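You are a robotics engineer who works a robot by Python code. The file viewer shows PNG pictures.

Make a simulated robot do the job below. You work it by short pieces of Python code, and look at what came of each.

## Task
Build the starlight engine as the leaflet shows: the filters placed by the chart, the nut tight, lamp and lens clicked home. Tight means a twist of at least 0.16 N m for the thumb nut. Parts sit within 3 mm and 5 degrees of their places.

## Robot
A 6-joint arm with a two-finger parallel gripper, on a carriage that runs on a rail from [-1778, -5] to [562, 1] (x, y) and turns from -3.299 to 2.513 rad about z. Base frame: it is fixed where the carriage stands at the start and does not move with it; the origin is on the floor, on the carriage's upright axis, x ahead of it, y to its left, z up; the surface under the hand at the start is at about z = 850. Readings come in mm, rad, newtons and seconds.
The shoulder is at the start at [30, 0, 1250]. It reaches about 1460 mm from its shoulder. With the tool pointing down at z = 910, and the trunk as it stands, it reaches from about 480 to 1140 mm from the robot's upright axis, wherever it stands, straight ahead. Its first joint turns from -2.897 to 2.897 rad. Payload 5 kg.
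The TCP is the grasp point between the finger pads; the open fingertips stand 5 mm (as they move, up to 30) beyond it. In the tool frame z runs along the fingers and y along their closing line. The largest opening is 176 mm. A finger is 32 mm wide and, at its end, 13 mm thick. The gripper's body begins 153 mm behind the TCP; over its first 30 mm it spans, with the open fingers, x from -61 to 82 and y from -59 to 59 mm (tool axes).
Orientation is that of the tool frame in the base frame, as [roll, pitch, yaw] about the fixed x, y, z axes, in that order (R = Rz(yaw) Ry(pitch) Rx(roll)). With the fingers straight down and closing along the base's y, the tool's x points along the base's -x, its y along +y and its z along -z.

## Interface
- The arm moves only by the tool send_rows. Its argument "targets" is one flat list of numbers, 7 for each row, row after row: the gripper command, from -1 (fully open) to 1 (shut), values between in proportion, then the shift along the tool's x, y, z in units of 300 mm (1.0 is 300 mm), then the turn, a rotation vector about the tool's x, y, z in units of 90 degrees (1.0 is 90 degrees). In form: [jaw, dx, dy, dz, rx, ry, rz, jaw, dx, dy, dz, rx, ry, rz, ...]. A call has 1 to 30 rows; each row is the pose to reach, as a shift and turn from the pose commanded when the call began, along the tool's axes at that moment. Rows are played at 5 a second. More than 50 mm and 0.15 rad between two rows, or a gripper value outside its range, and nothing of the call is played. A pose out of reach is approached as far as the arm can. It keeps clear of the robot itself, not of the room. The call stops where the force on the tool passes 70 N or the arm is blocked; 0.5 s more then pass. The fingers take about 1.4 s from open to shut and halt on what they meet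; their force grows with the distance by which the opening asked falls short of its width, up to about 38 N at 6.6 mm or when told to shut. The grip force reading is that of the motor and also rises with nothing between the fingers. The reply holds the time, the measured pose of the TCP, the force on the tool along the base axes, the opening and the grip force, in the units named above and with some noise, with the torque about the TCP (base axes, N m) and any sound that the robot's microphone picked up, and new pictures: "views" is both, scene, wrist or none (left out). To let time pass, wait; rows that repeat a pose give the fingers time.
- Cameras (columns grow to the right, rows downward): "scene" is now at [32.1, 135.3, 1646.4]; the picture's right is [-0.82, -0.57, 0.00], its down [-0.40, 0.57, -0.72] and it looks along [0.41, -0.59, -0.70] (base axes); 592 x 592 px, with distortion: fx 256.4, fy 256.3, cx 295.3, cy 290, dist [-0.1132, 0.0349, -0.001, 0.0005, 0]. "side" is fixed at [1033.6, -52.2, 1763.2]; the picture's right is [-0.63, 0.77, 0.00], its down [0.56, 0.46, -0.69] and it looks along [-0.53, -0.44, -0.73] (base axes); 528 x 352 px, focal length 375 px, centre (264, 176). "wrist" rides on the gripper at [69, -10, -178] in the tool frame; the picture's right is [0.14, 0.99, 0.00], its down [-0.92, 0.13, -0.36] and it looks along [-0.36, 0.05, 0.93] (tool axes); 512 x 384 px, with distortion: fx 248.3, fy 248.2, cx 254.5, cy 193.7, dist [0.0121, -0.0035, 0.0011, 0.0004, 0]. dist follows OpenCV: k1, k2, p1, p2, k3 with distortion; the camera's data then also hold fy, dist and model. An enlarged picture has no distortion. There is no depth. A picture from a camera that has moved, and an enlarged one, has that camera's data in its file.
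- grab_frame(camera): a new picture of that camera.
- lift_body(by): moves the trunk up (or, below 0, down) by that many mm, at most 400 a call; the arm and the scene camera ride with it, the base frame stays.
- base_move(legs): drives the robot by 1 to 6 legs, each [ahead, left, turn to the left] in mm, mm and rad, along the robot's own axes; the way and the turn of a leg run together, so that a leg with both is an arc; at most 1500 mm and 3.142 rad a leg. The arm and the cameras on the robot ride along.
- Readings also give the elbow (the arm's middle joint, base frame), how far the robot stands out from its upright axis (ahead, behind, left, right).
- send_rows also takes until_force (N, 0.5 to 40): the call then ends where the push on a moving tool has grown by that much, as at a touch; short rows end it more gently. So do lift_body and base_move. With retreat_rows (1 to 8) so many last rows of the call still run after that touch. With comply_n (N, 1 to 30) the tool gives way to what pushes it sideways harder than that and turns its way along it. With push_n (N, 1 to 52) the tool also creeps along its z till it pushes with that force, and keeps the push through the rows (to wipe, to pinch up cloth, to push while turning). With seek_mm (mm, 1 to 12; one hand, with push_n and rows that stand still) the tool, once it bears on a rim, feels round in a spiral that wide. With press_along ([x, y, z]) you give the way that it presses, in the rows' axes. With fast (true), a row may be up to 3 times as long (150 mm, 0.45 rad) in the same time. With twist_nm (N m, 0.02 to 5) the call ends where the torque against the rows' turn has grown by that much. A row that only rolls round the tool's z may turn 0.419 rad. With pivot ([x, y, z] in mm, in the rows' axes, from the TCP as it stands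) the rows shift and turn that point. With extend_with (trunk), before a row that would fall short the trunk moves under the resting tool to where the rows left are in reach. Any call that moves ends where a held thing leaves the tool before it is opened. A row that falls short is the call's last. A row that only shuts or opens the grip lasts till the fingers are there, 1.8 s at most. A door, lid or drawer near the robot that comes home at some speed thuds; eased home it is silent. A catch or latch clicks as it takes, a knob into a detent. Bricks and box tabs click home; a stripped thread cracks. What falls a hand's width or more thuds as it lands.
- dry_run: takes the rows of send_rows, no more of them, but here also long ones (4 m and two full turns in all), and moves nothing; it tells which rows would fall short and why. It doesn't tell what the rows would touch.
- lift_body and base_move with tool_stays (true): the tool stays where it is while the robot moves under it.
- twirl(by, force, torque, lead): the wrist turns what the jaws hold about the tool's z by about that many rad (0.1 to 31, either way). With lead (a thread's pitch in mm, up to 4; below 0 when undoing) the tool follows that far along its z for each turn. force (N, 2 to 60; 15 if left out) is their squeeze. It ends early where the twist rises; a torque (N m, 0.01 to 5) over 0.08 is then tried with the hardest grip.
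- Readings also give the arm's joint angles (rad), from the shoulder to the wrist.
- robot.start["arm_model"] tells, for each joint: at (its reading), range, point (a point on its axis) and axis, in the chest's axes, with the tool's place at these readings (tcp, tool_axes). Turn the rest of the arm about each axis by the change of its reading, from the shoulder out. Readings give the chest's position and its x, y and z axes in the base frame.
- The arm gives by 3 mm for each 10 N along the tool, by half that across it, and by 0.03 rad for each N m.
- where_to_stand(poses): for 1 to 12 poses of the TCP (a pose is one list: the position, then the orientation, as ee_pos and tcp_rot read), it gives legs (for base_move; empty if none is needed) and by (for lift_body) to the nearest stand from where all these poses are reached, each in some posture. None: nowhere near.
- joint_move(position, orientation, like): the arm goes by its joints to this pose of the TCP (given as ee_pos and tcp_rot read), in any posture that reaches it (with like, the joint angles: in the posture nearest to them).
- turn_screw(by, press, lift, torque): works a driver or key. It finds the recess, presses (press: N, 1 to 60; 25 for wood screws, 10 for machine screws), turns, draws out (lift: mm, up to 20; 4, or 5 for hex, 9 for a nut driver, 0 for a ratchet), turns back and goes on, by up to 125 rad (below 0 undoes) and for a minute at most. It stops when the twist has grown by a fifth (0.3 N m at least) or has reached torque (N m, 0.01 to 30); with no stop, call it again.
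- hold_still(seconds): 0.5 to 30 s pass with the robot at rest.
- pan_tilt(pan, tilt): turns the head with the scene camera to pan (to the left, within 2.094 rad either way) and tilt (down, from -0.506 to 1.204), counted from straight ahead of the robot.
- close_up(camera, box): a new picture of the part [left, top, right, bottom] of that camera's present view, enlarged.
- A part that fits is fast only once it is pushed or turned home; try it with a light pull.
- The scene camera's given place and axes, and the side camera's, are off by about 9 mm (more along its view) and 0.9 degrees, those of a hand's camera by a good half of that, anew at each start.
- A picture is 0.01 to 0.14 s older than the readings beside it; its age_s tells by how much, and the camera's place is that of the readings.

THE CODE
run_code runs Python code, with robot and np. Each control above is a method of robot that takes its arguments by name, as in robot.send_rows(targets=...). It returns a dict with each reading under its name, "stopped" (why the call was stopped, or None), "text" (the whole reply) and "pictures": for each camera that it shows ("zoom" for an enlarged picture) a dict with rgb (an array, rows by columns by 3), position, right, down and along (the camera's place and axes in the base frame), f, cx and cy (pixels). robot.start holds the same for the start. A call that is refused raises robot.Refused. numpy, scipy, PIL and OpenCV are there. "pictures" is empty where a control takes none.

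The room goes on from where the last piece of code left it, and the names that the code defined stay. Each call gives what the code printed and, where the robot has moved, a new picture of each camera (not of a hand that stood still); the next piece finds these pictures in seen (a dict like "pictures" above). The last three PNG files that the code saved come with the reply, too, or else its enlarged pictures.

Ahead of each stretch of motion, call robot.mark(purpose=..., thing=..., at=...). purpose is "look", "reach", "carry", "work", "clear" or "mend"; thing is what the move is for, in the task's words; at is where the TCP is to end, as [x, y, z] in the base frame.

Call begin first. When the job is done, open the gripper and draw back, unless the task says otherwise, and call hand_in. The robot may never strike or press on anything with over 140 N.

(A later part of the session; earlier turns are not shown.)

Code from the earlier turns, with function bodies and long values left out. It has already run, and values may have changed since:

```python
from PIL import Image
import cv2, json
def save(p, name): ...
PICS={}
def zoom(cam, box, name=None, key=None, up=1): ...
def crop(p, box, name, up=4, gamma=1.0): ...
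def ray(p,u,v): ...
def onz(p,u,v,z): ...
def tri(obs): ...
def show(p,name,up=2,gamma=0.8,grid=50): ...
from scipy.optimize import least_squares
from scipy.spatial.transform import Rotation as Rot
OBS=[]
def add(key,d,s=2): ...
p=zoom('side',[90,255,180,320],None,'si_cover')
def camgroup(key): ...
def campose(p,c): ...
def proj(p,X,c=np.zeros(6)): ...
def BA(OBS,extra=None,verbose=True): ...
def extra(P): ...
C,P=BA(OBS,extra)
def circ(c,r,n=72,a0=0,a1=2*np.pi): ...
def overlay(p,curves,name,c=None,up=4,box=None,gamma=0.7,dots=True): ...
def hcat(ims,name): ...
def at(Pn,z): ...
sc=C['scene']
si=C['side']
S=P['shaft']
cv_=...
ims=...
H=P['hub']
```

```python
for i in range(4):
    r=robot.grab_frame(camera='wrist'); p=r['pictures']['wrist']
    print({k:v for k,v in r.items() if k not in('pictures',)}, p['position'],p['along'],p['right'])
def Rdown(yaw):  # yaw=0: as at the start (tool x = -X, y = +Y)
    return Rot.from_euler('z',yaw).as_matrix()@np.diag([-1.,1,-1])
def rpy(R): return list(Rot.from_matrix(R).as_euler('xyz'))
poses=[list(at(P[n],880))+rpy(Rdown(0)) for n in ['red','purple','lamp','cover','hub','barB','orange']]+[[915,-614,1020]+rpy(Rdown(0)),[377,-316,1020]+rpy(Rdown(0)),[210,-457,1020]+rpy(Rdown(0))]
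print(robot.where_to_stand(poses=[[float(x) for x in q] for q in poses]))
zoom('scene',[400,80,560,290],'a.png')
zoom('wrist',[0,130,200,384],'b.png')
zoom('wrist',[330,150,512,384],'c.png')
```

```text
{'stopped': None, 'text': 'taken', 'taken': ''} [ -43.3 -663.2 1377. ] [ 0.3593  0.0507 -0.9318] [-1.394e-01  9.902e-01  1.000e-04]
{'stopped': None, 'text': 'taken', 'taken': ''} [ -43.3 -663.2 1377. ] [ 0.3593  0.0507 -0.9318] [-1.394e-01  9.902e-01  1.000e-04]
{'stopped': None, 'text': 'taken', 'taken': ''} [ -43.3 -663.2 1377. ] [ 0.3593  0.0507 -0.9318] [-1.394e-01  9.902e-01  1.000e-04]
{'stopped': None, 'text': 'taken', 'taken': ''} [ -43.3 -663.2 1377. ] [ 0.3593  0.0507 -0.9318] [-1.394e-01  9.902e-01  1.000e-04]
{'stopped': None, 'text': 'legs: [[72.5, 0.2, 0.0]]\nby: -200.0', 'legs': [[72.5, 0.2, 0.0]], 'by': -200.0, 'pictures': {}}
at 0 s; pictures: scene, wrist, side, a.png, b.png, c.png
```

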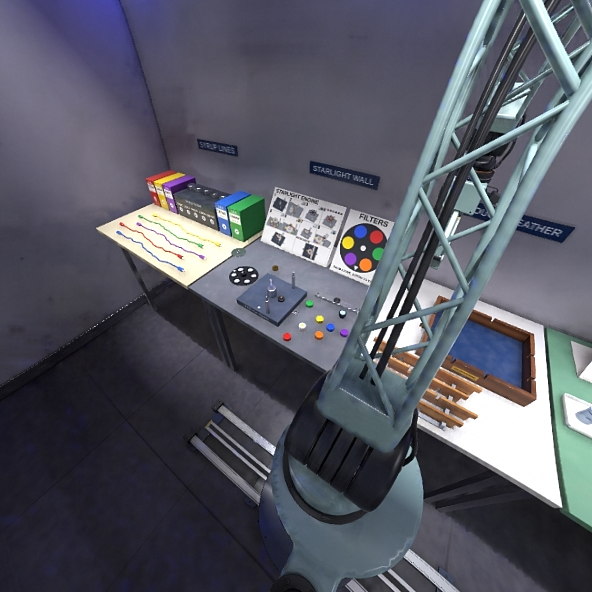

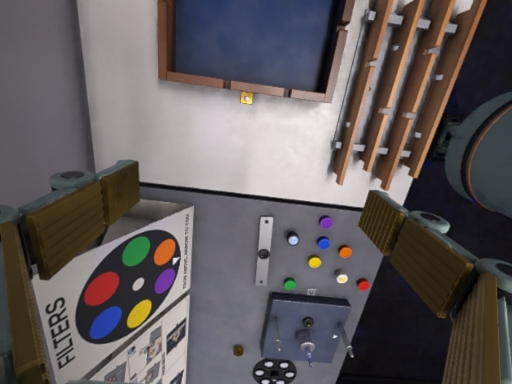

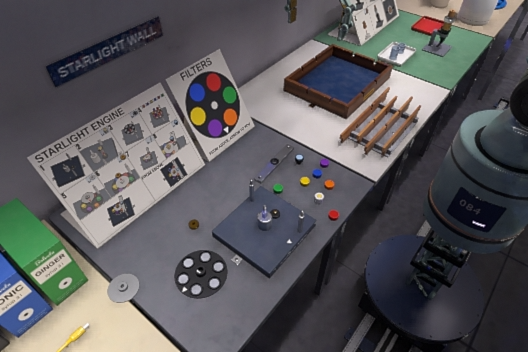

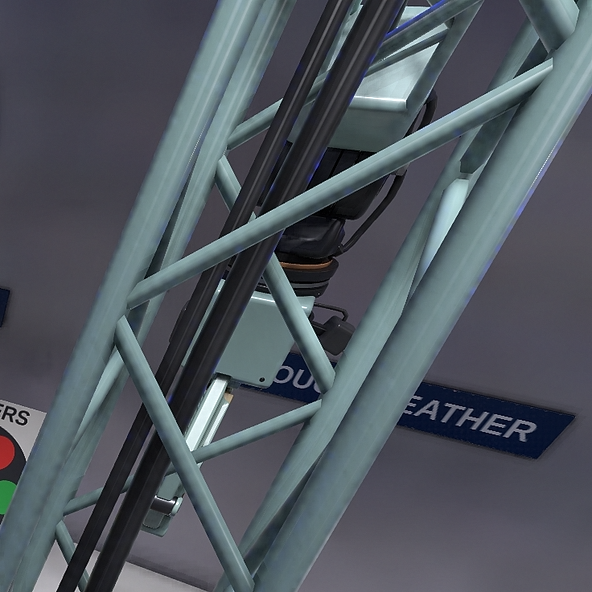

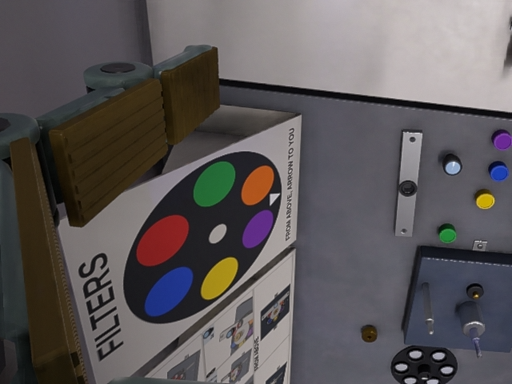

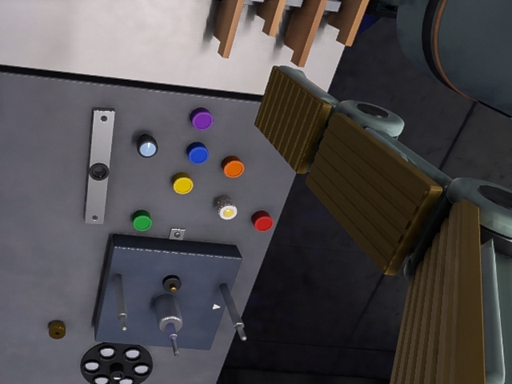

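```python
def Rof(rot): return Rot.from_euler('xyz',rot).as_matrix()
cur_p=np.array(robot.start['ee_pos']); cur_R=Rof(robot.start['tcp_rot'])
def row(p0,R0,p,R,jaw):
    return [float(jaw)]+list(R0.T@(np.array(p)-p0)/300)+list(Rot.from_matrix(R0.T@R).as_rotvec()/(np.pi/2))
for n in ['red','purple','lamp','cover','hub','orange','nut']:
    for z in [880,960,1030]:
        r=robot.dry_run(targets=[float(x) for x in row(cur_p,cur_R,at(P[n],z),Rdown(0),0)])
        w=robot.where_to_stand(poses=[[float(x) for x in list(at(P[n],z))+rpy(Rdown(0))]])
        print(n,z,r['text'][:260].replace('\n',' | '),'||',w['text'].replace('\n',' '))
```

```text
red 880 every row is in reach || legs: [] by: 0.0
red 960 every row is in reach || legs: [] by: 0.0
red 1030 every row is in reach || legs: [] by: 0.0
purple 880 every row is in reach || legs: [] by: 0.0
purple 960 every row is in reach || legs: [] by: 0.0
purple 1030 every row is in reach || legs: [] by: 0.0
lamp 880 every row is in reach || legs: [] by: 0.0
lamp 960 every row is in reach || legs: [] by: 0.0
lamp 1030 every row is in reach || legs: [] by: 0.0
cover 880 every row is in reach || legs: [[222.5, 0.6, 0.0]] by: 0.0
cover 960 every row is in reach || legs: [[222.5, 0.6, 0.0]] by: 0.0
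cover 1030 every row is in reach || legs: [[222.5, 0.6, 0.0]] by: 0.0
hub 880 every row is in reach || legs: [] by: 0.0
hub 960 every row is in reach || legs: [] by: 0.0
hub 1030 every row is in reach || legs: [] by: 0.0
orange 880 every row is in reach || legs: [] by: 0.0
orange 960 every row is in reach || legs: [] by: 0.0
orange 1030 every row is in reach || legs: [] by: 0.0
nut 880 every row is in reach || legs: [] by: 0.0
nut 960 every row is in reach || legs: [] by: 0.0
nut 1030 every row is in reach || legs: [] by: 0.0
at 0 s; pictures: scene, wrist, side
```

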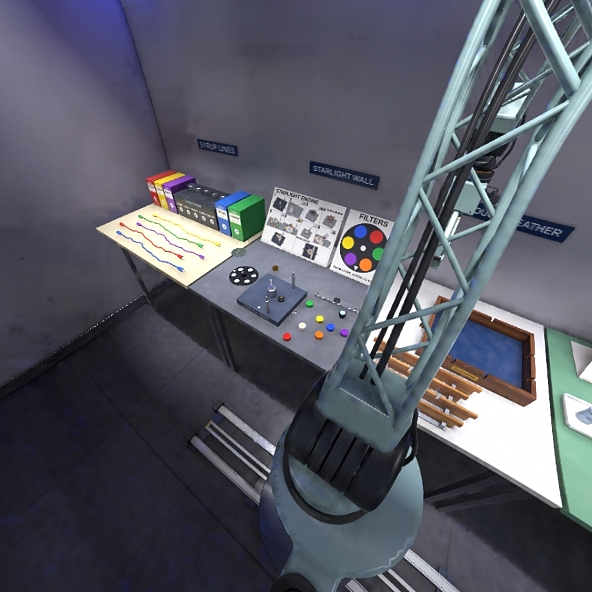

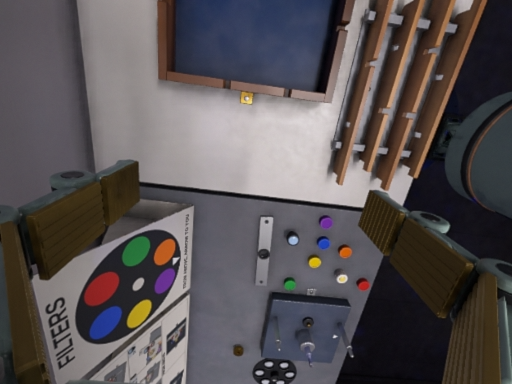

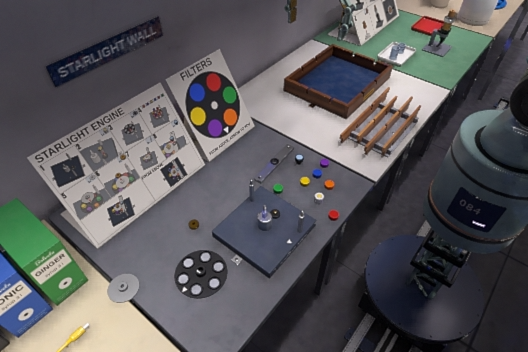

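```python
from scipy.spatial.transform import Slerp
class St: pass
st=St(); st.p=np.array(robot.start['ee_pos'],float); st.R=Rdown(0); st.jaw=-1.0; st.last=robot.start; st.log=[]
def J(gap): return float(np.clip(1-2*gap/176.,-1,1))
def brief(r):
    print('t',r.get('clock'),'pos',r.get('ee_pos'),'rot',r.get('tcp_rot'),'F',r.get('contact_force'),'T',r.get('torque'),'gap',r.get('finger_gap'),'gf',r.get('gripper_force'),'stopped:',r.get('stopped'))
    skip={'stopped','text','clock','ee_pos','tcp_rot','contact_force','torque','finger_gap','gripper_force','elbow','trunk travel left (down, up)','robot x, y, heading','stands out','chest position','chest axes','head pan, tilt','pictures'}
    ex={k:v for k,v in r.items() if k not in skip}
    print('   ',ex,'chest',r.get('chest position'))
def sync(r):
    st.p=np.array(r['ee_pos'],float); st.R=Rof(r['tcp_rot'])
def send(poses,jaws,**kw):
    t=[]
    for (p,R),j in zip(poses,jaws): t+=row(st.p,st.R,p,R,j)
    r=robot.send_rows(targets=[float(x) for x in t],**kw)
    st.last=r; st.log.append(r); st.jaw=jaws[-1]
    if r['stopped'] or 'push_n' in kw or 'comply_n' in kw: sync(r)
    else: st.p=np.array(poses[-1][0],float); st.R=poses[-1][1]
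    brief(r); return r
def smooth_path(pts,rad=30):
    pts=[np.array(p,float) for p in pts]; out=[pts[0]]
    for i in range(1,len(pts)-1):
        a,b,c=pts[i-1],pts[i],pts[i+1]
        la,lc=np.linalg.norm(a-b),np.linalg.norm(c-b)
        ra=min(rad,la*(0.5 if i>1 else 0.7)); rc=min(rad,lc*(0.5 if i<len(pts)-2 else 0.7))
        A=b+(a-b)/la*ra; Cc=b+(c-b)/lc*rc
        for t in np.linspace(0,1,12): out.append((1-t)**2*A+2*t*(1-t)*b+t*t*Cc)
    out.append(pts[-1]); return np.array(out)
def plan(wps,R=None,jaw=None,step=42,rad=30,rspan=(0,1),jspan=(0,1),nmin=2,yawpath=None):
    path=smooth_path([st.p]+list(wps),rad); s=np.r_[0,np.cumsum(np.linalg.norm(np.diff(path,axis=0),axis=1))]; L=max(s[-1],1e-6)
    R=st.R if R is None else R; jaw=st.jaw if jaw is None else jaw
    rv=Rot.from_matrix(R@st.R.T).as_rotvec()
    for n in range(nmin,90):
        t=np.arange(1,n+1)/n; a=min(0.5,2.0/n)
        u=np.where(t<a,t*t/(2*a),np.where(t>1-a,(1-a)-(1-t)**2/(2*a),t-a/2))/(1-a)
        ps=np.stack([np.interp(u*L,s,path[:,k]) for k in range(3)],1)
        w=np.clip((t-rspan[0])/(rspan[1]-rspan[0]),0,1); w=0.5*w+0.5*(3*w*w-2*w**3)
        if np.linalg.norm(np.diff(np.vstack([st.p,ps]),axis=0),axis=1).max()<=step and np.diff(np.r_[0,w]).max()*np.linalg.norm(rv)<=0.146: break
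    wj=np.clip((t-jspan[0])/(jspan[1]-jspan[0]),0,1)
    return [(p,Rot.from_rotvec(rv*x).as_matrix()@st.R) for p,x in zip(ps,w)],[float(st.jaw+(jaw-st.jaw)*x) for x in wj]
def go(wps,R=None,jaw=None,step=42,rad=30,rspan=(0,1),jspan=(0,1),nmin=2,**kw):
    poses,jaws=plan(wps,R,jaw,step,rad,rspan,jspan,nmin)
    while len(poses)>30:
        r=send(poses[:30],jaws[:30],**kw); poses,jaws=poses[30:],jaws[30:]
        if r['stopped']: return r
    return send(poses,jaws,**kw)
def mark(purpose,thing,a): robot.mark(purpose=purpose,thing=thing,at=[float(x) for x in a])
mark('reach','lamp',at(P['lamp'],885))
r=go([at(P['lamp'],1000),at(P['lamp'],945)],Rdown(0),J(48),rad=50,jspan=(0.2,0.8))
print(r['text'])
```

```text
t 3.5 pos [354.7, -386.0, 944.4] rot [3.142, -0.006, 3.14] F [0.2, -1.1, 0.1] T [0.03, 0.02, -0.01] gap 47.7 gf 0.1 stopped: None
    {'joint angles': [0.867, 0.642, 0.0, 2.426, -0.066, 0.077, -0.799], "joints allow a turn about the tool's z of": [4.014, -2.269]} chest [0.6, -0.6, 1250.0]
clock: 3.5
ee_pos: [354.7, -386.0, 944.4]
tcp_rot: [3.142, -0.006, 3.14]
contact_force: [0.2, -1.1, 0.1]
torque: [0.03, 0.02, -0.01]
finger_gap: 47.7
gripper_force: 0.1
joint angles: [0.867, 0.642, 0.0, 2.426, -0.066, 0.077, -0.799]
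elbow: [307.3, -323.3, 1742.1]
joints allow a turn about the tool's z of: [4.014, -2.269]
trunk travel left (down, up): [-217.0, 133.0]
robot x, y, heading: [1.9, -2.0, -0.001]
stands out: [792.0, 2009.0, 334.0, 450.0]
chest position: [0.6, -0.6, 1250.0]
chest axes: [[1.0, 0.0, 0.0], [0.0, 1.0, 0.0002], [0.0, -0.0002, 1.0]]
head pan, tilt: [-0.962, 0.771]
at 3 s; pictures: scene, wrist, side
```

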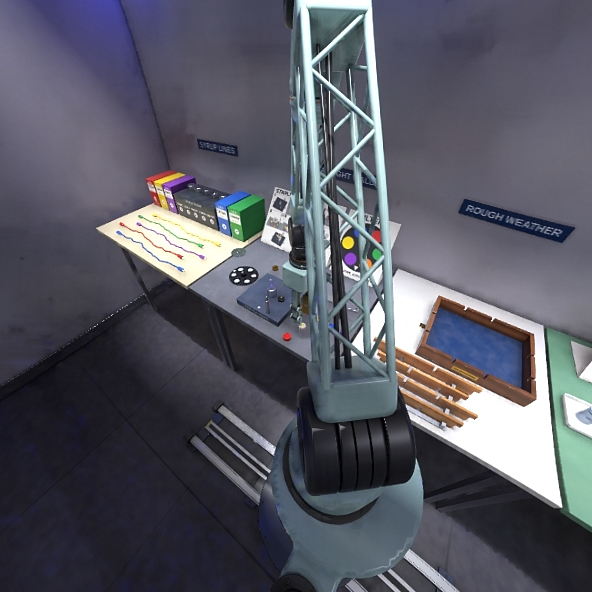

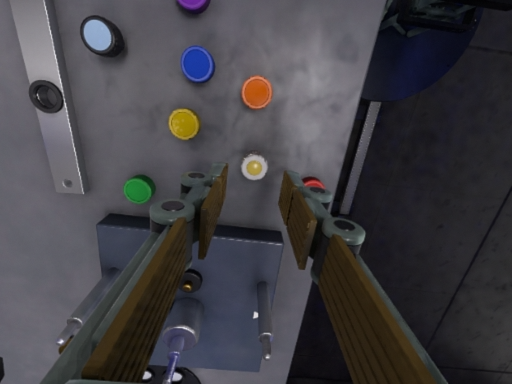

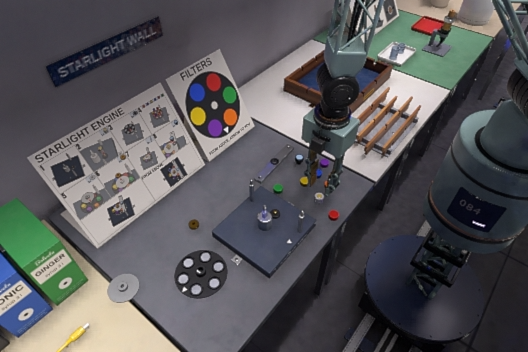

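```python
p=zoom('side',[280,105,370,215],None,'si_hand1'); show(p,'a.png',3)
p=zoom('wrist',[70,0,330,195],None,'wr_h1a'); show(p,'b.png')
p=zoom('wrist',[50,205,290,384],None,'wr_h1b'); show(p,'c.png')
print({k:v for k,v in p.items() if k!='rgb'})
```

```text
{'position': array([ 285.6, -394.1, 1122.5]), 'right': array([-0.1368,  0.9906, -0.001 ]), 'down': array([0.9252, 0.1282, 0.3569]), 'along': array([ 0.3537,  0.048 , -0.9341]), 'f': 532.2, 'cx': 435.9, 'cy': -22.3, 'age_s': 0.036}
at 3 s; pictures: a.png, b.png, c.png
```

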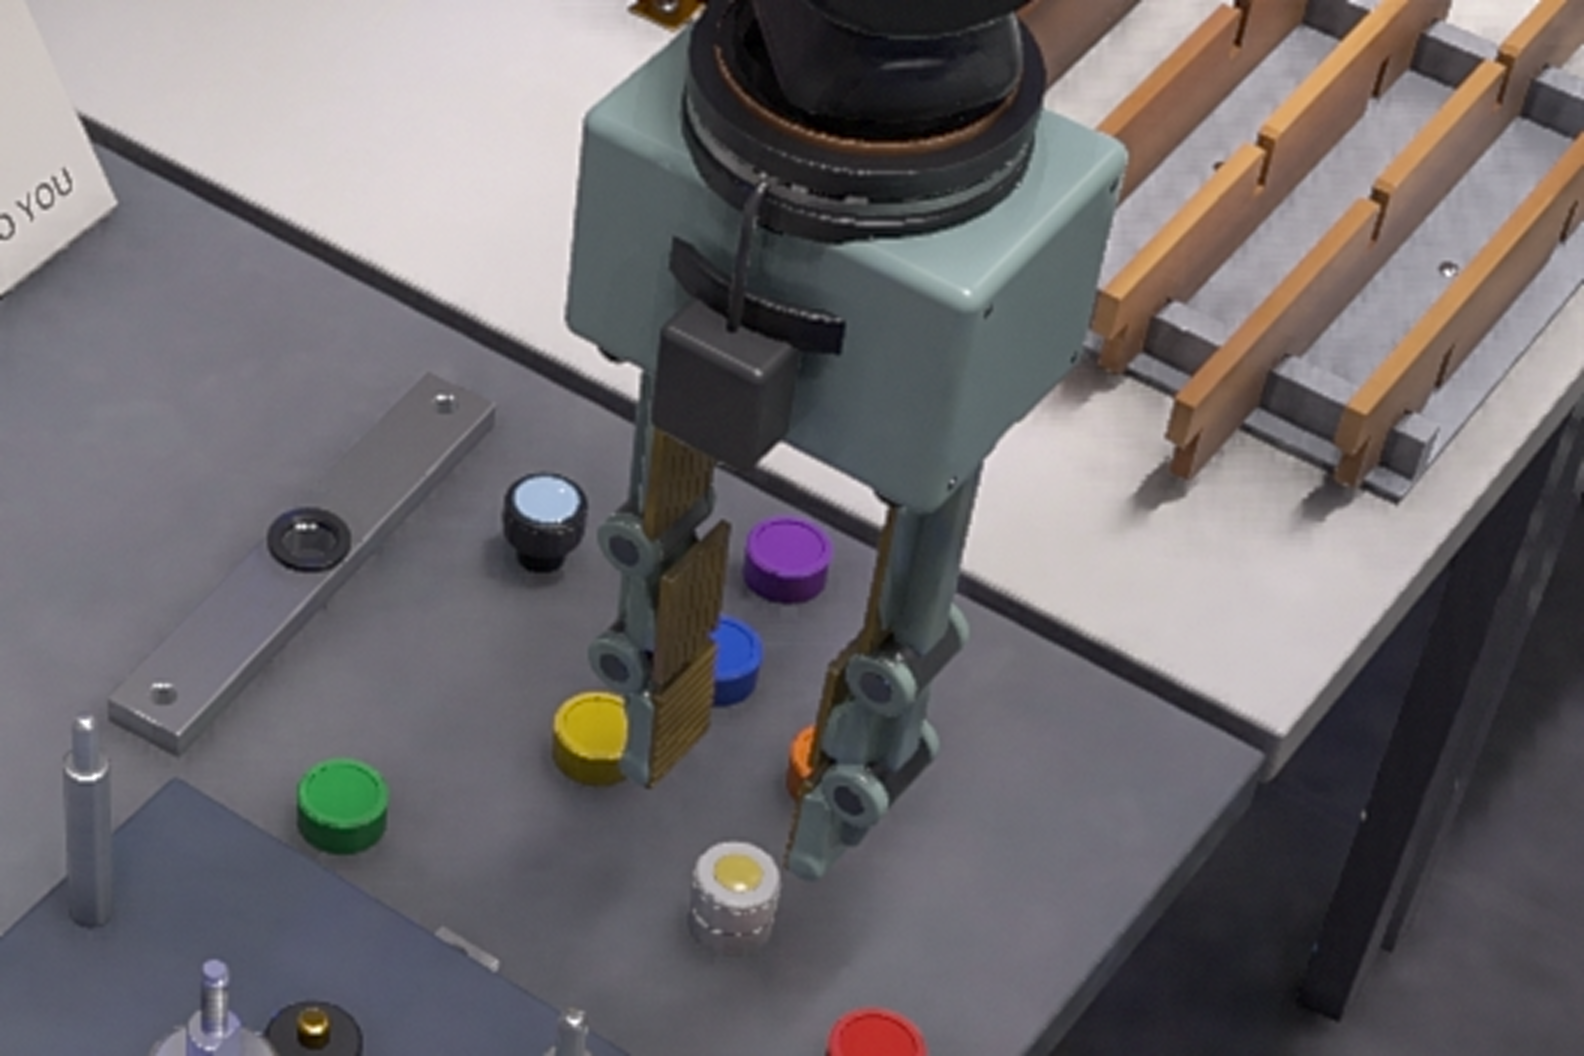

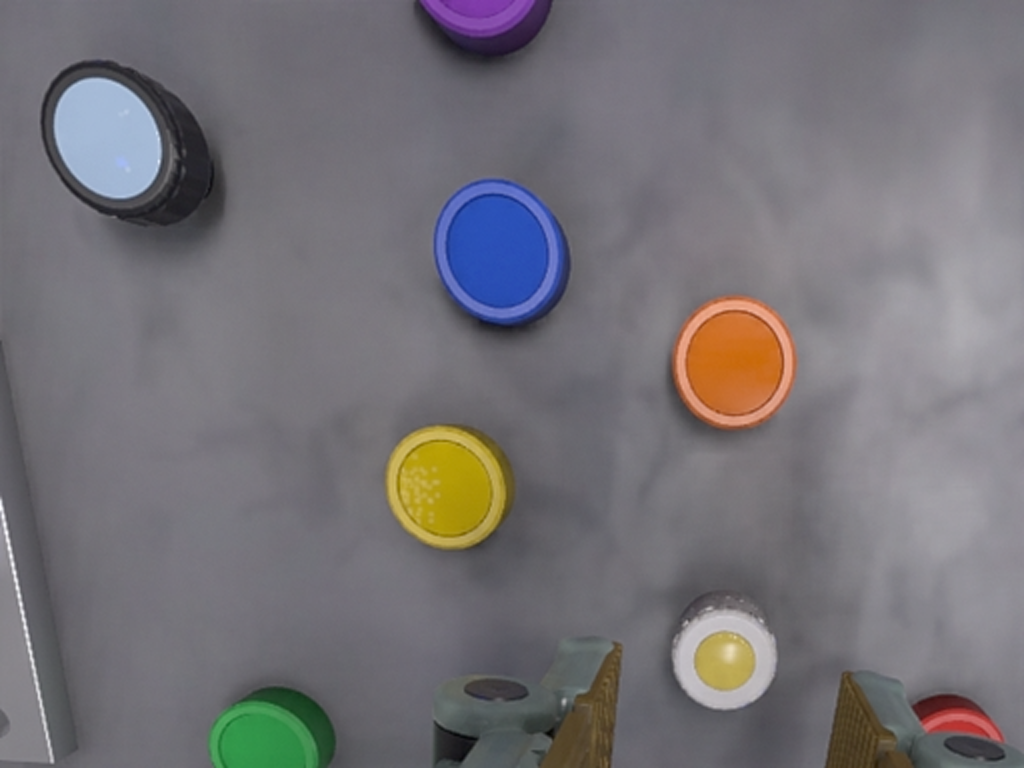

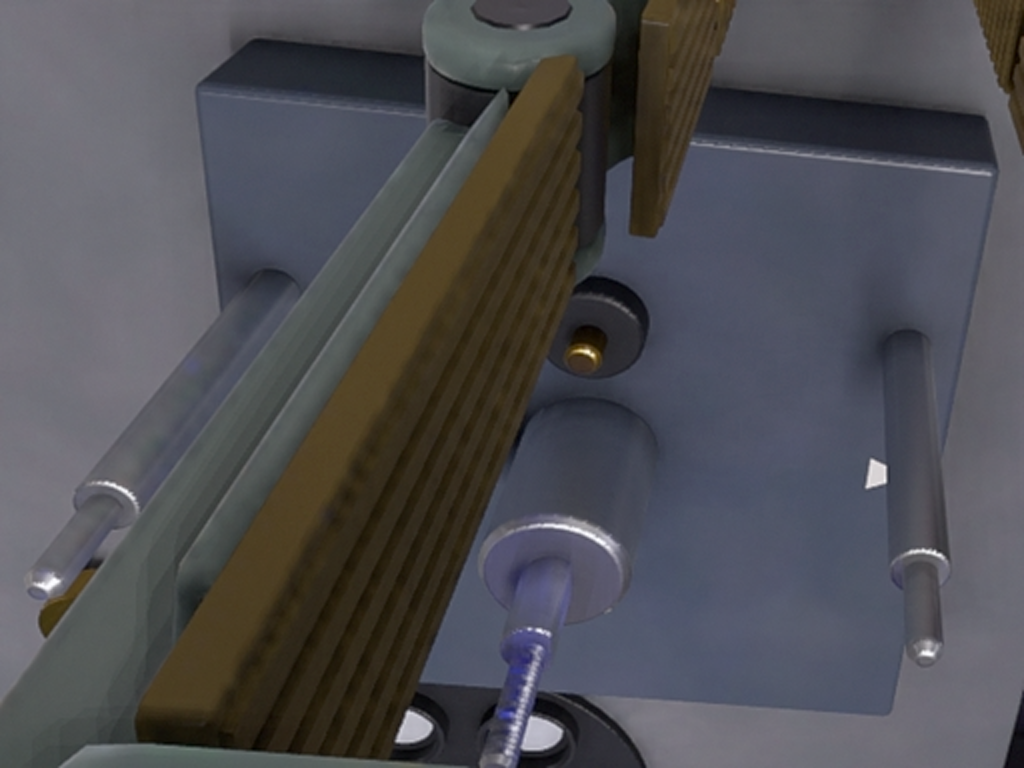

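```python
add('wr_h1a',dict(lens=(107,138),blue=(497,250),orange=(734,363),yellow=(446,487),lamp=(724,661)))
add('wr_h1b',dict(pin=(583,360),postA=(41,588),postB=(927,656),c2=(198,90),c3=(997,170),c4=(891,714)))
C,P=BA(OBS,extra)
sc=C['scene']; si=C['side']; wr=C['wrist']
def cray(p,u,v,c):
    o,R=campose(p,c); d=R@np.array([(u-p['cx'])/p['f'],(v-p['cy'])/p['f'],1]); return o,d/np.linalg.norm(d)
def ctri(obs):
    A=np.zeros((3,3)); b=np.zeros(3); rs=[cray(*o) for o in obs]
    for o,d in rs:
        M=np.eye(3)-np.outer(d,d); A+=M; b+=M@o
    X=np.linalg.solve(A,b)
    return X,[round(float(np.linalg.norm(np.cross(X-o,d))),2) for o,d in rs]
def conz(p,u,v,c,z):
    o,d=cray(p,u,v,c); return o+d*(z-o[2])/d[2]
tp=np.array(st.last['ee_pos']); tR=Rof(st.last['tcp_rot'])
def totool(X): return np.round(tR.T@(X-tp),1)
X,e=ctri([(PICS['wr_h1a'],310,322,wr),(PICS['si_hand1'],711/3,728/3,si)]); print('tip -y, cam side',totool(X),e)
def ontoolplane(p,u,v,c,ax,val):
    o,d=cray(p,u,v,c); o=tR.T@(o-tp); d=tR.T@d; return np.round(o+d*(val-o[ax])/d[ax],1)
for n,(u,v) in dict(tipL=(650,787),tipR=(786,868),tipLout=(621,770),tipRout=(812,878)).items(): print(n,ontoolplane(PICS['si_hand1'],u/3,v/3,si,0,-15))
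for n,(u,v) in dict(k1L=(616,661),k1R=(852,797),k2L=(624,542),k2R=(878,685),k1Ro=(887,810),k2Ro=(913,695)).items(): print(n,ontoolplane(PICS['si_hand1'],u/3,v/3,si,0,-20))
for n,(u,v) in dict(tipL=(620,644),tipR=(843,673),tipLo=(560,641),tipRo=(902,682)).items(): print(n,ontoolplane(PICS['wr_h1a'],u/2,v/2,wr,0,15))
for n,(u,v) in dict(k1L=(496,689),k1R=(974,748),k1Lo=(433,700)).items(): print(n,ontoolplane(PICS['wr_h1a'],u/2,v/2,wr,0,20))
```

```text
scene [-3.1  4.   1.7] [ 0.74  0.55 -0.46]
side [ 5.7 -3.2  7.9] [-0.62  0.05  0.13]
wrist [-1.4  1.3 -0.9] [-0.38  0.41  0.57]
rms 0.31866609146442926 [(('sc_base', 'c2'), array([-1.3, -0.7])), (('si_parts', 'red'), array([-0.2,  1.2])), (('wr_h1b', 'c3'), array([-1. ,  0.3])), (('sc_parts', 'lamp'), array([-0.5, -0.9]))]
barA [ 399.7 -582.9  865.7]
barB [ 224.8 -594.8  865.7]
barrow [ 544.3 -356.1  883.8]
blue [ 265.4 -449.1  868.6]
c1 [ 653.3 -545.9  881.5]
c2 [ 437.9 -546.5  881.8]
c3 [ 436.4 -340.5  882. ]
c4 [ 652.4 -338.3  881.4]
cover [ 910.4 -613.5  866.9]
green [ 398.  -507.4  868.6]
hub [ 755.3 -488.8  873.6]
lamp [ 353.2 -384.5  878.2]
lens [ 256.1 -528.5  881.9]
nut [ 661.7 -612.7  868.5]
orange [ 282.2 -391.4  868.5]
pin [ 496.7 -442.9  899.9]
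postA [ 497.4 -530.5  972.9]
postB [ 496.3 -355.1  972.8]
purple [ 209.4 -456.7  868.4]
red [ 375.8 -317.2  868.6]
ring [ 312.2 -588.8  869.2]
screw [ 423.2 -443.5  858.6]
shaft [ 544.5 -442.9  971.3]
w1 [ 797.4 -511.5  858. ]
w2 [ 756.7 -536.8  858. ]
w3 [ 714.7 -513.4  858. ]
w4 [ 713.8 -465.5  858. ]
w5 [ 754.6 -440.7  858. ]
w6 [ 796.5 -463.8  857.9]
warrow [ 815.5 -487.6  856.9]
yellow [ 320.4 -459.5  868.5]
tip -y, cam side [ 13.7 -22.4  23.6] [0.56, 0.56]
tipL [-15.  -24.6  28. ]
tipR [-15.   25.7  29. ]
tipLout [-15.  -35.5  27.9]
tipRout [-15.   34.7  26.8]
k1L [-20. -39. -24.]
k1R [-20.   44.7 -22.8]
k2L [-20.  -41.  -73.7]
k2R [-20.   45.9 -72. ]
k1Ro [-20.   56.2 -25.5]
k2Ro [-20.   56.8 -75.4]
tipL [ 15.  -22.5  18.3]
tipR [15.  24.1 17.7]
tipLo [ 15.  -34.4  14.9]
tipRo [15.  36.4 16.5]
k1L [ 20.  -37.2 -34.7]
k1R [ 20.   37.8 -34.8]
k1Lo [ 20.  -44.6 -43.1]
at 3 s; pictures: none, as the robot has not moved
```

```python
p0=robot.start['pictures']['wrist']
def cropa(p,box,up,gamma=0.7):
    a=np.asarray(p['rgb']).astype(np.float32)/255
    a=(a**gamma*255).astype(np.uint8)[box[1]:box[3],box[0]:box[2]]
    return cv2.resize(a,None,fx=up,fy=up,interpolation=cv2.INTER_CUBIC)
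hcat([cropa(p0,(90,150,150,230),10),cropa(p0,(350,180,410,260),10)],'a.png')
p=zoom('wrist',[190,145,320,245],None,'wr_h1f'); show(p,'b.png',2,0.6)
p=zoom('side',[296,150,352,200],None,'si_h1f'); show(p,'c.png',2,0.6)
```

```text
at 3 s; pictures: a.png, b.png, c.png
```

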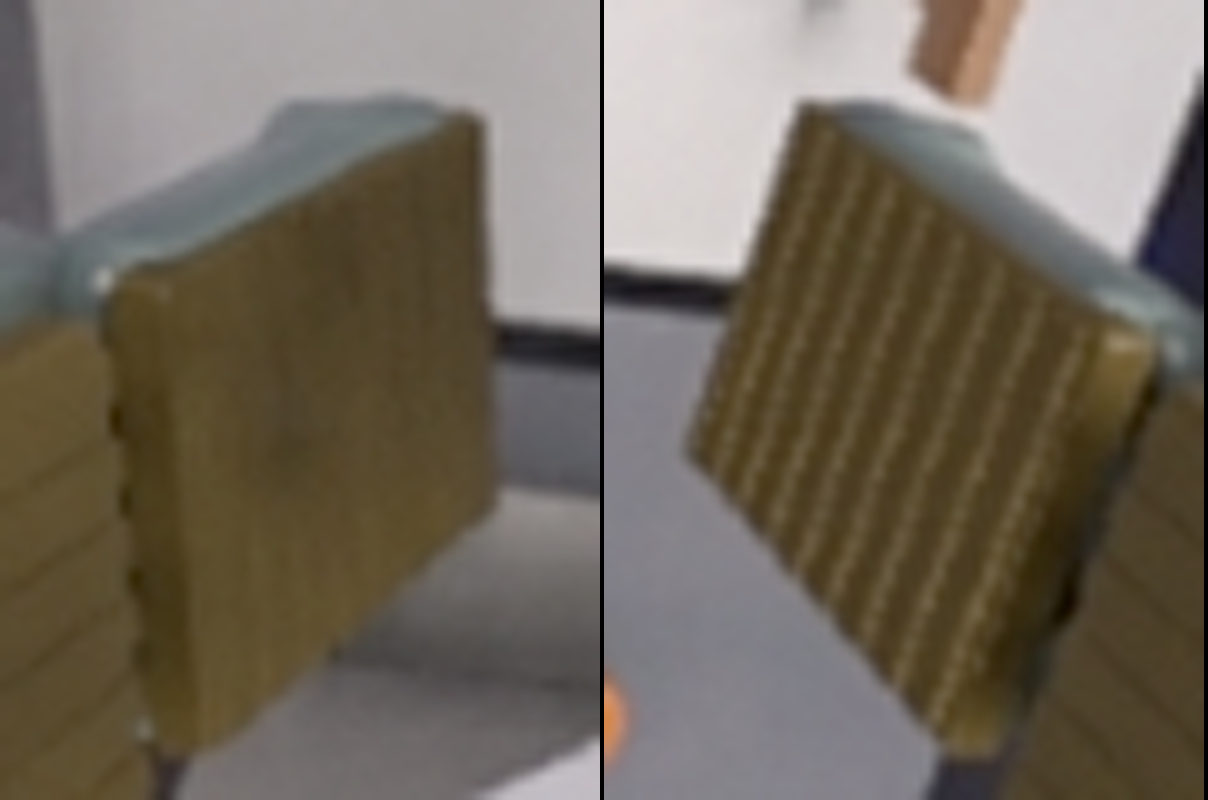

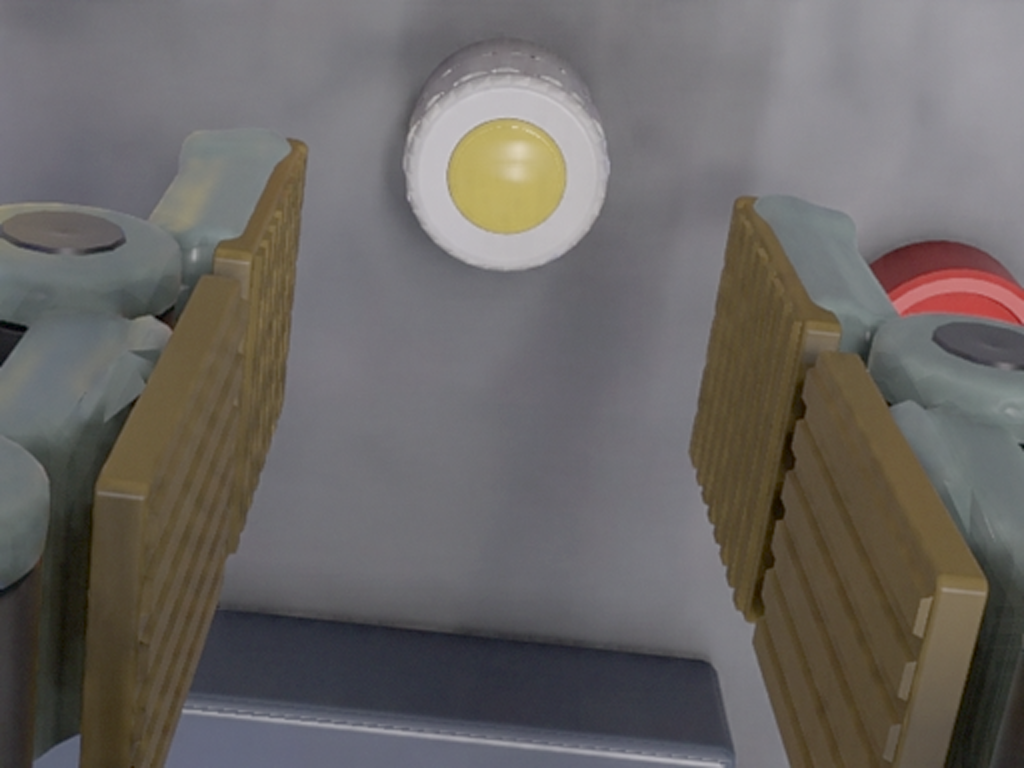

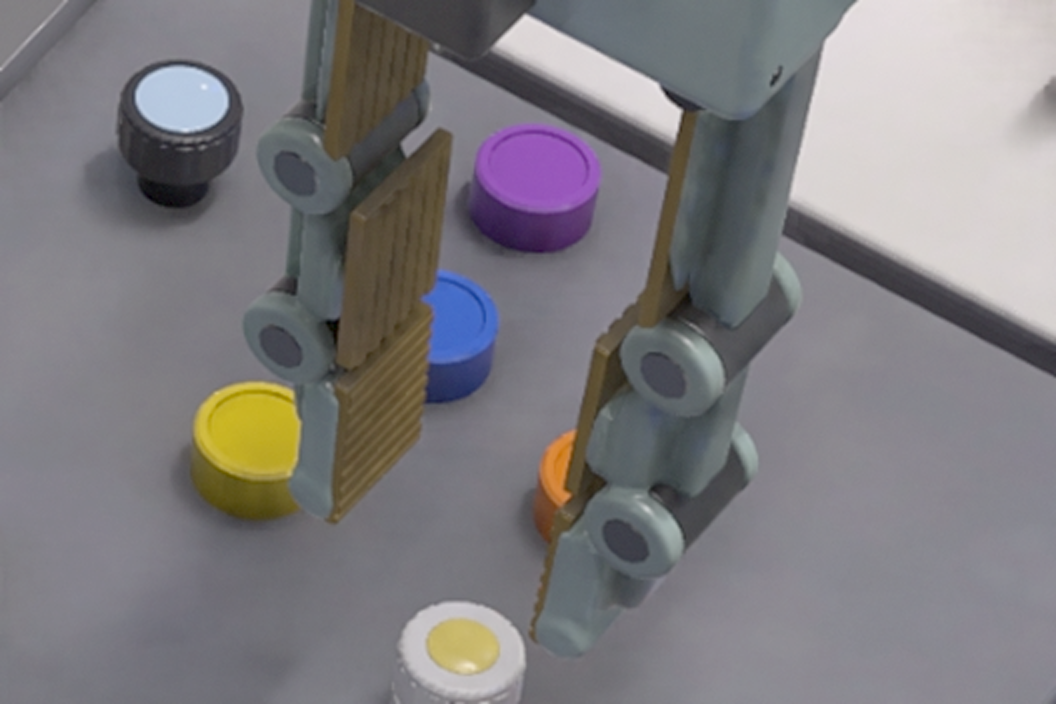

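```python
def camR(p):
    R=np.array([p['right'],p['down'],p['along']],float).T; U,_,Vt=np.linalg.svd(R); return U@Vt
for r,p in [(robot.start,robot.start['pictures']['wrist']),(st.last,PICS['wr_h1a'])]:
    Rt=Rof(r['tcp_rot']); print(np.round(Rt.T@(p['position']-np.array(r['ee_pos'])),2), np.round(Rt.T@camR(p),4).T.tolist())
print(seen['wrist']['position'],seen['wrist']['along'])
# pixel convention: raw against enlarged
def blob(p,cond,box):
    a=np.asarray(p['rgb']).astype(float)[box[1]:box[3],box[0]:box[2]]; w=np.clip(cond(a),0,1)
    yy,xx=np.mgrid[box[1]:box[3],box[0]:box[2]]; return (w*xx).sum()/w.sum(),(w*yy).sum()/w.sum()
cond=lambda a:((a[...,0]-a[...,2])-20)/50
u,v=blob(seen['wrist'],cond,(235,70,280,115)); u2,v2=blob(PICS['wr_h1a'],cond,(325,140,410,225))
for off in [0,0.5]:
    print(off,onz(seen['wrist'],u+off,v+off,865),onz(PICS['wr_h1a'],u2+off,v2+off,865))
```

```text
[  67.69   -9.45 -177.49] [[0.14, 0.9902, -0.0007], [-0.9227, 0.1302, -0.3629], [-0.3592, 0.0514, 0.9318]]
[  70.15   -8.28 -177.68] [[0.1384, 0.9904, 0.0014], [-0.9229, 0.1295, -0.3625], [-0.3592, 0.0489, 0.932]]
[ 285.6 -394.1 1122.5] [ 0.3537  0.048  -0.9341]
0 [ 279.23148196 -393.36549373  865.        ] [ 279.45450951 -393.20838083  865.        ]
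0.5 [ 279.60499283 -392.82816565  865.        ] [ 279.644153   -392.93603158  865.        ]
at 3 s; pictures: none, as the robot has not moved
```

```python
a8=np.radians(8); pt=np.arcsin(0.3627)
m_right=np.array([np.sin(a8),np.cos(a8),0]); m_al=np.array([-np.sin(pt)*np.cos(a8),np.sin(pt)*np.sin(a8),np.cos(pt)]); m_dn=np.cross(m_al,m_right)
MR=np.array([m_right,m_dn,m_al]).T; MP=np.array([69.3,-9.74,-177.6])
def toolpose(p):
    Rt=camR(p)@MR.T; return np.array(p['position'])-Rt@MP,Rt
def undist(p,u,v):
    K=np.array([[p['f'],0,p['cx']],[0,p.get('fy',p['f']),p['cy']],[0,0,1.]])
    x,y=cv2.undistortPoints(np.array([[[u,v]]],float),K,np.array(p['dist']))[0,0]; return x*p['f']+p['cx'],y*p['f']+p['cy']
PICS['wr_raw0']=p0
# finger obs: (picture, wrist picture giving the tool pose, gap, ext key, side, xsign, upper, u, v, sigma)
FO=[]
for s_,xs,upr,(u,v) in [(-1,1,0,(138.5,161.6)),(-1,-1,0,(139.8,201.2)),(-1,1,1,(107.2,179.0)),(-1,-1,1,(110.8,225.2)),(1,1,0,(369.7,190.3)),(1,-1,0,(358.1,225.2)),(1,1,1,(400.1,213.5)),(1,-1,1,(384.1,254.8))]:
    FO.append(('wr_raw0','wr_raw0',176,'e176',s_,xs,upr,*undist(p0,u,v),0.5))
for s_,xs,upr,(u,v) in [(-1,1,0,(306,144)),(-1,1,1,(251,255)),(1,1,0,(736,200)),(1,-1,0,(689,455)),(1,1,1,(803,325)),(1,-1,1,(750,620))]:
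    FO.append(('wr_h1f','wr_h1f',47.7,'e48',s_,xs,upr,u/2,v/2,1.5))
for s_,xs,upr,(u,v) in [(-1,-1,0,(337,521)),(-1,1,0,(421,436)),(-1,-1,1,(342,385)),(-1,1,1,(432,308)),(1,-1,0,(531,636))]:
    FO.append(('si_h1f','wr_h1f',47.7,'e48',s_,xs,upr,u/2,v/2,1.5))
def shotid(k): return tuple(np.round(PICS[k]['position'],0)) if k[:2]=='wr' else camgroup(k)
def BA2(OBS,extra,FO,verbose=True,sp=0.5,sr=0.001,init=None):
    names=sorted({o[1] for o in OBS}); names=[n for n in names if len({shotid(o[0]) for o in OBS if o[1]==n})>1]
    groups=['scene','side','wrist']; ob=[o for o in OBS if o[1] in names]
    shots=sorted({shotid(o[0]) for o in ob if o[0][:2]=='wr'})
    X0=np.array([(init[m] if init and m in init else tri([(PICS[o[0]],o[2],o[3]) for o in ob if o[1]==m])[0]) for m in names])
    fk=['w','L','dg']+sorted({f[3] for f in FO}); f0=[15,35,0]+[5 if k=='e176' else 24 for k in fk[3:]]
    n1=18; n2=n1+6*len(shots); n3=n2+len(fk)
    def unpack(x):
        return {g:x[6*i:6*i+6] for i,g in enumerate(groups)},dict(zip(shots,x[n1:n2].reshape(-1,6))),dict(zip(fk,x[n2:n3])),dict(zip(names,x[n3:].reshape(-1,3)))
    bykey={}
    for o in ob: bykey.setdefault(o[0],[]).append(o)
    TP={f[1]:toolpose(PICS[f[1]]) for f in FO}
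    order=[o for k in bykey for o in bykey[k]]
    def res(x):
        C,SH,F,P=unpack(x); r=[]
        for k,l in bykey.items():
            c=C[camgroup(k)]+(SH[shotid(k)] if k[:2]=='wr' else 0)
            r+=list(((proj(PICS[k],np.array([P[o[1]] for o in l]),c)-np.array([o[2:4] for o in l]))/np.array([[o[4] if len(o)>4 else 0.6] for o in l])).ravel())
        for k,kt,gap,ek,s_,xs,upr,u,v,sg in FO:
            tp,tR=TP[kt]; X=tp+tR@np.array([xs*F['w'],s_*(gap+F['dg'])/2,F[ek]-upr*F['L']])
            r+=list((proj(PICS[k],X,C[camgroup(k)])[0]-[u,v])/sg)
        for g in groups:
            s=0.55 if g=='wrist' else 1
            r+=list(C[g][:3]/(s*np.array([5,5,8])))+list(C[g][3:]/(s*0.009))
        for s in shots: r+=list(SH[s][:3]/sp)+list(SH[s][3:]/sr)
        r+=[(F['e176']-5)/2,F['dg']/1.0]
        return np.array(r+list(extra(P)))
    s=least_squares(res,np.r_[np.zeros(n2),f0,X0.ravel()],x_scale='jac',loss='soft_l1')
    C,SH,F,P=unpack(s.x)
    if verbose:
        cov=np.linalg.inv(s.jac.T@s.jac); sd=np.sqrt(np.diag(cov))
        for i,g in enumerate(C): print(g,np.round(C[g][:3],1),np.round(np.degrees(C[g][3:]),2),'sd',np.round(sd[6*i:6*i+3],1),np.round(np.degrees(sd[6*i+3:6*i+6]),2))
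        for g in SH: print([float(x) for x in g],np.round(SH[g][:3],2),np.round(SH[g][3:]*1000,1))
        print({k:round(float(v),1) for k,v in F.items()})
        rr=res(s.x); r=rr[:2*len(ob)].reshape(-1,2)
        print('rms',np.sqrt((r**2).mean()),[(order[i][:2],np.round(r[i],1)) for i in np.argsort(-np.abs(r).max(1))[:4]])
        print('finger',np.round(rr[2*len(ob):2*len(ob)+2*len(FO)],1))
        print({n:np.round(P[n],1).tolist() for n in P})
    return C,SH,F,P
C,SH,F,P=BA2(OBS,extra,FO)
sc=C['scene']; si=C['side']; wr=C['wrist']
print(toolpose(PICS['wr_raw0'])[0],toolpose(PICS['wr_h1f'])[0])
```

```text
scene [-2.5  6.5  2.3] [ 0.69  0.67 -0.43] sd [2.2 2.5 2.3] [0.12 0.13 0.08]
side [ 6.3 -2.  11.8] [-0.58  0.11  0.17] sd [2.5 2.7 2.9] [0.12 0.12 0.1 ]
wrist [-1.4 -2.4  0.4] [-0.27  0.45  0.66] sd [0.4 0.9 2. ] [0.1  0.1  0.08]
[-43.0, -663.0, 1377.0] [-0.12  0.03 -0.17] [-0.4 -0.1 -0.3]
[286.0, -394.0, 1122.0] [0.04 0.13 0.44] [-0.3  0.1  0.5]
{'w': 15.5, 'L': 41.4, 'dg': 1.4, 'e176': 3.7, 'e48': 28.5}
rms 0.5230101142357533 [(('sc_base', 'c2'), array([-2.2, -1.2])), (('si_parts', 'red'), array([-0.1,  2.1])), (('wr_h1b', 'c3'), array([-1.7,  0.3])), (('sc_parts', 'lamp'), array([-0.8, -1.5]))]
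finger [-1.5 -0.5 -1.1 -2.9  0.2 -0.2  1.1  0.7  0.8 -0.5  1.5 -0.6 -0.5  0.1
 -0.3  0.4 -1.2 -0.1  3.5  1.9  1.8 -0.4  2.1 -1.6 -1.7  0.4 -3.7  0.7
 -1.2  0.3 -1.7  0.3  3.1  1.7  1.2 -1.1 -0.5 -0.2]
{'barA': [396.3, -583.4, 862.2], 'barB': [221.4, -595.1, 862.3], 'barrow': [541.4, -356.5, 880.3], 'blue': [262.2, -449.3, 865.2], 'c1': [650.1, -546.6, 877.9], 'c2': [434.7, -546.9, 878.3], 'c3': [433.6, -340.7, 878.6], 'c4': [649.5, -338.9, 877.9], 'cover': [907.2, -614.7, 862.9], 'green': [394.8, -507.7, 865.2], 'hub': [752.2, -489.6, 869.8], 'lamp': [350.2, -384.7, 874.9], 'lens': [252.8, -528.7, 878.6], 'nut': [658.4, -613.5, 864.8], 'orange': [279.1, -391.5, 865.1], 'pin': [493.7, -443.3, 896.4], 'postA': [494.2, -531.0, 969.5], 'postB': [493.6, -355.5, 969.5], 'purple': [206.2, -456.8, 865.0], 'red': [372.9, -317.3, 865.2], 'ring': [308.8, -589.1, 865.8], 'screw': [420.1, -443.9, 855.1], 'shaft': [541.6, -443.4, 967.9], 'w1': [794.3, -512.4, 854.2], 'w2': [753.5, -537.6, 854.3], 'w3': [711.6, -514.2, 854.3], 'w4': [710.7, -466.3, 854.2], 'w5': [751.6, -441.4, 854.2], 'w6': [793.5, -464.7, 854.1], 'warrow': [812.4, -488.5, 853.1], 'yellow': [317.2, -459.7, 865.1]}
[  26.01981866 -653.4204468  1199.40990827] [ 353.85923391 -384.8433762   944.47160479]
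at 3 s; pictures: none, as the robot has not moved
```

```python
def here(pr=True):
    p=robot.grab_frame(camera='wrist')['pictures']['wrist']; tp,tR=toolpose(p)
    if pr: print('here',np.round(tp,2),'tilt/yaw mrad',np.round(Rot.from_matrix(tR@Rdown(0).T).as_rotvec()*1000,1))
    return tp,tR
def resync(): st.p,st.R=here(False)
def grip(j=1.0,**kw): return send([(st.p,st.R)],[j],**kw)
resync()
mark('reach','lamp',at(P['lamp'],887))
r=go([at(P['lamp'],915),at(P['lamp'],887)],Rdown(0),J(42),step=22,rad=10)
here()
r=grip(1.0)
here()
p=zoom('wrist',[190,140,320,237],None,'wr_g1'); show(p,'a.png',2,0.7)
p=zoom('side',[290,165,350,215],None,'si_g1'); show(p,'b.png',2,0.7)
```

```text
t 5.3 pos [352.3, -386.1, 886.6] rot [3.137, 0.005, -3.142] F [0.7, 0.3, 0.2] T [0.05, 0.02, 0.0] gap 42.1 gf 0.0 stopped: None
    {'joint angles': [0.88, 0.756, 0.0, 2.431, -0.131, -0.045, -0.75], "joints allow a turn about the tool's z of": [4.014, -2.443]} chest [0.6, -0.5, 1250.0]
here [ 350.62 -385.42  888.02] tilt/yaw mrad [ 4.1 -4.  -1.3]
t 6.1 pos [352.4, -385.8, 886.5] rot [3.137, 0.005, -3.142] F [-0.2, 0.1, 0.4] T [0.02, 0.0, 0.0] gap 26.9 gf 37.5 stopped: None
    {'mean force': [0.21, -0.04, -0.17], 'joint angles': [0.88, 0.756, 0.0, 2.431, -0.131, -0.045, -0.75], "joints allow a turn about the tool's z of": [4.014, -2.443]} chest [0.6, -0.4, 1250.0]
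here [ 350.59 -385.17  888.01] tilt/yaw mrad [ 4.3 -3.9 -1. ]
at 6 s; pictures: scene, wrist, side, a.png, b.png
```

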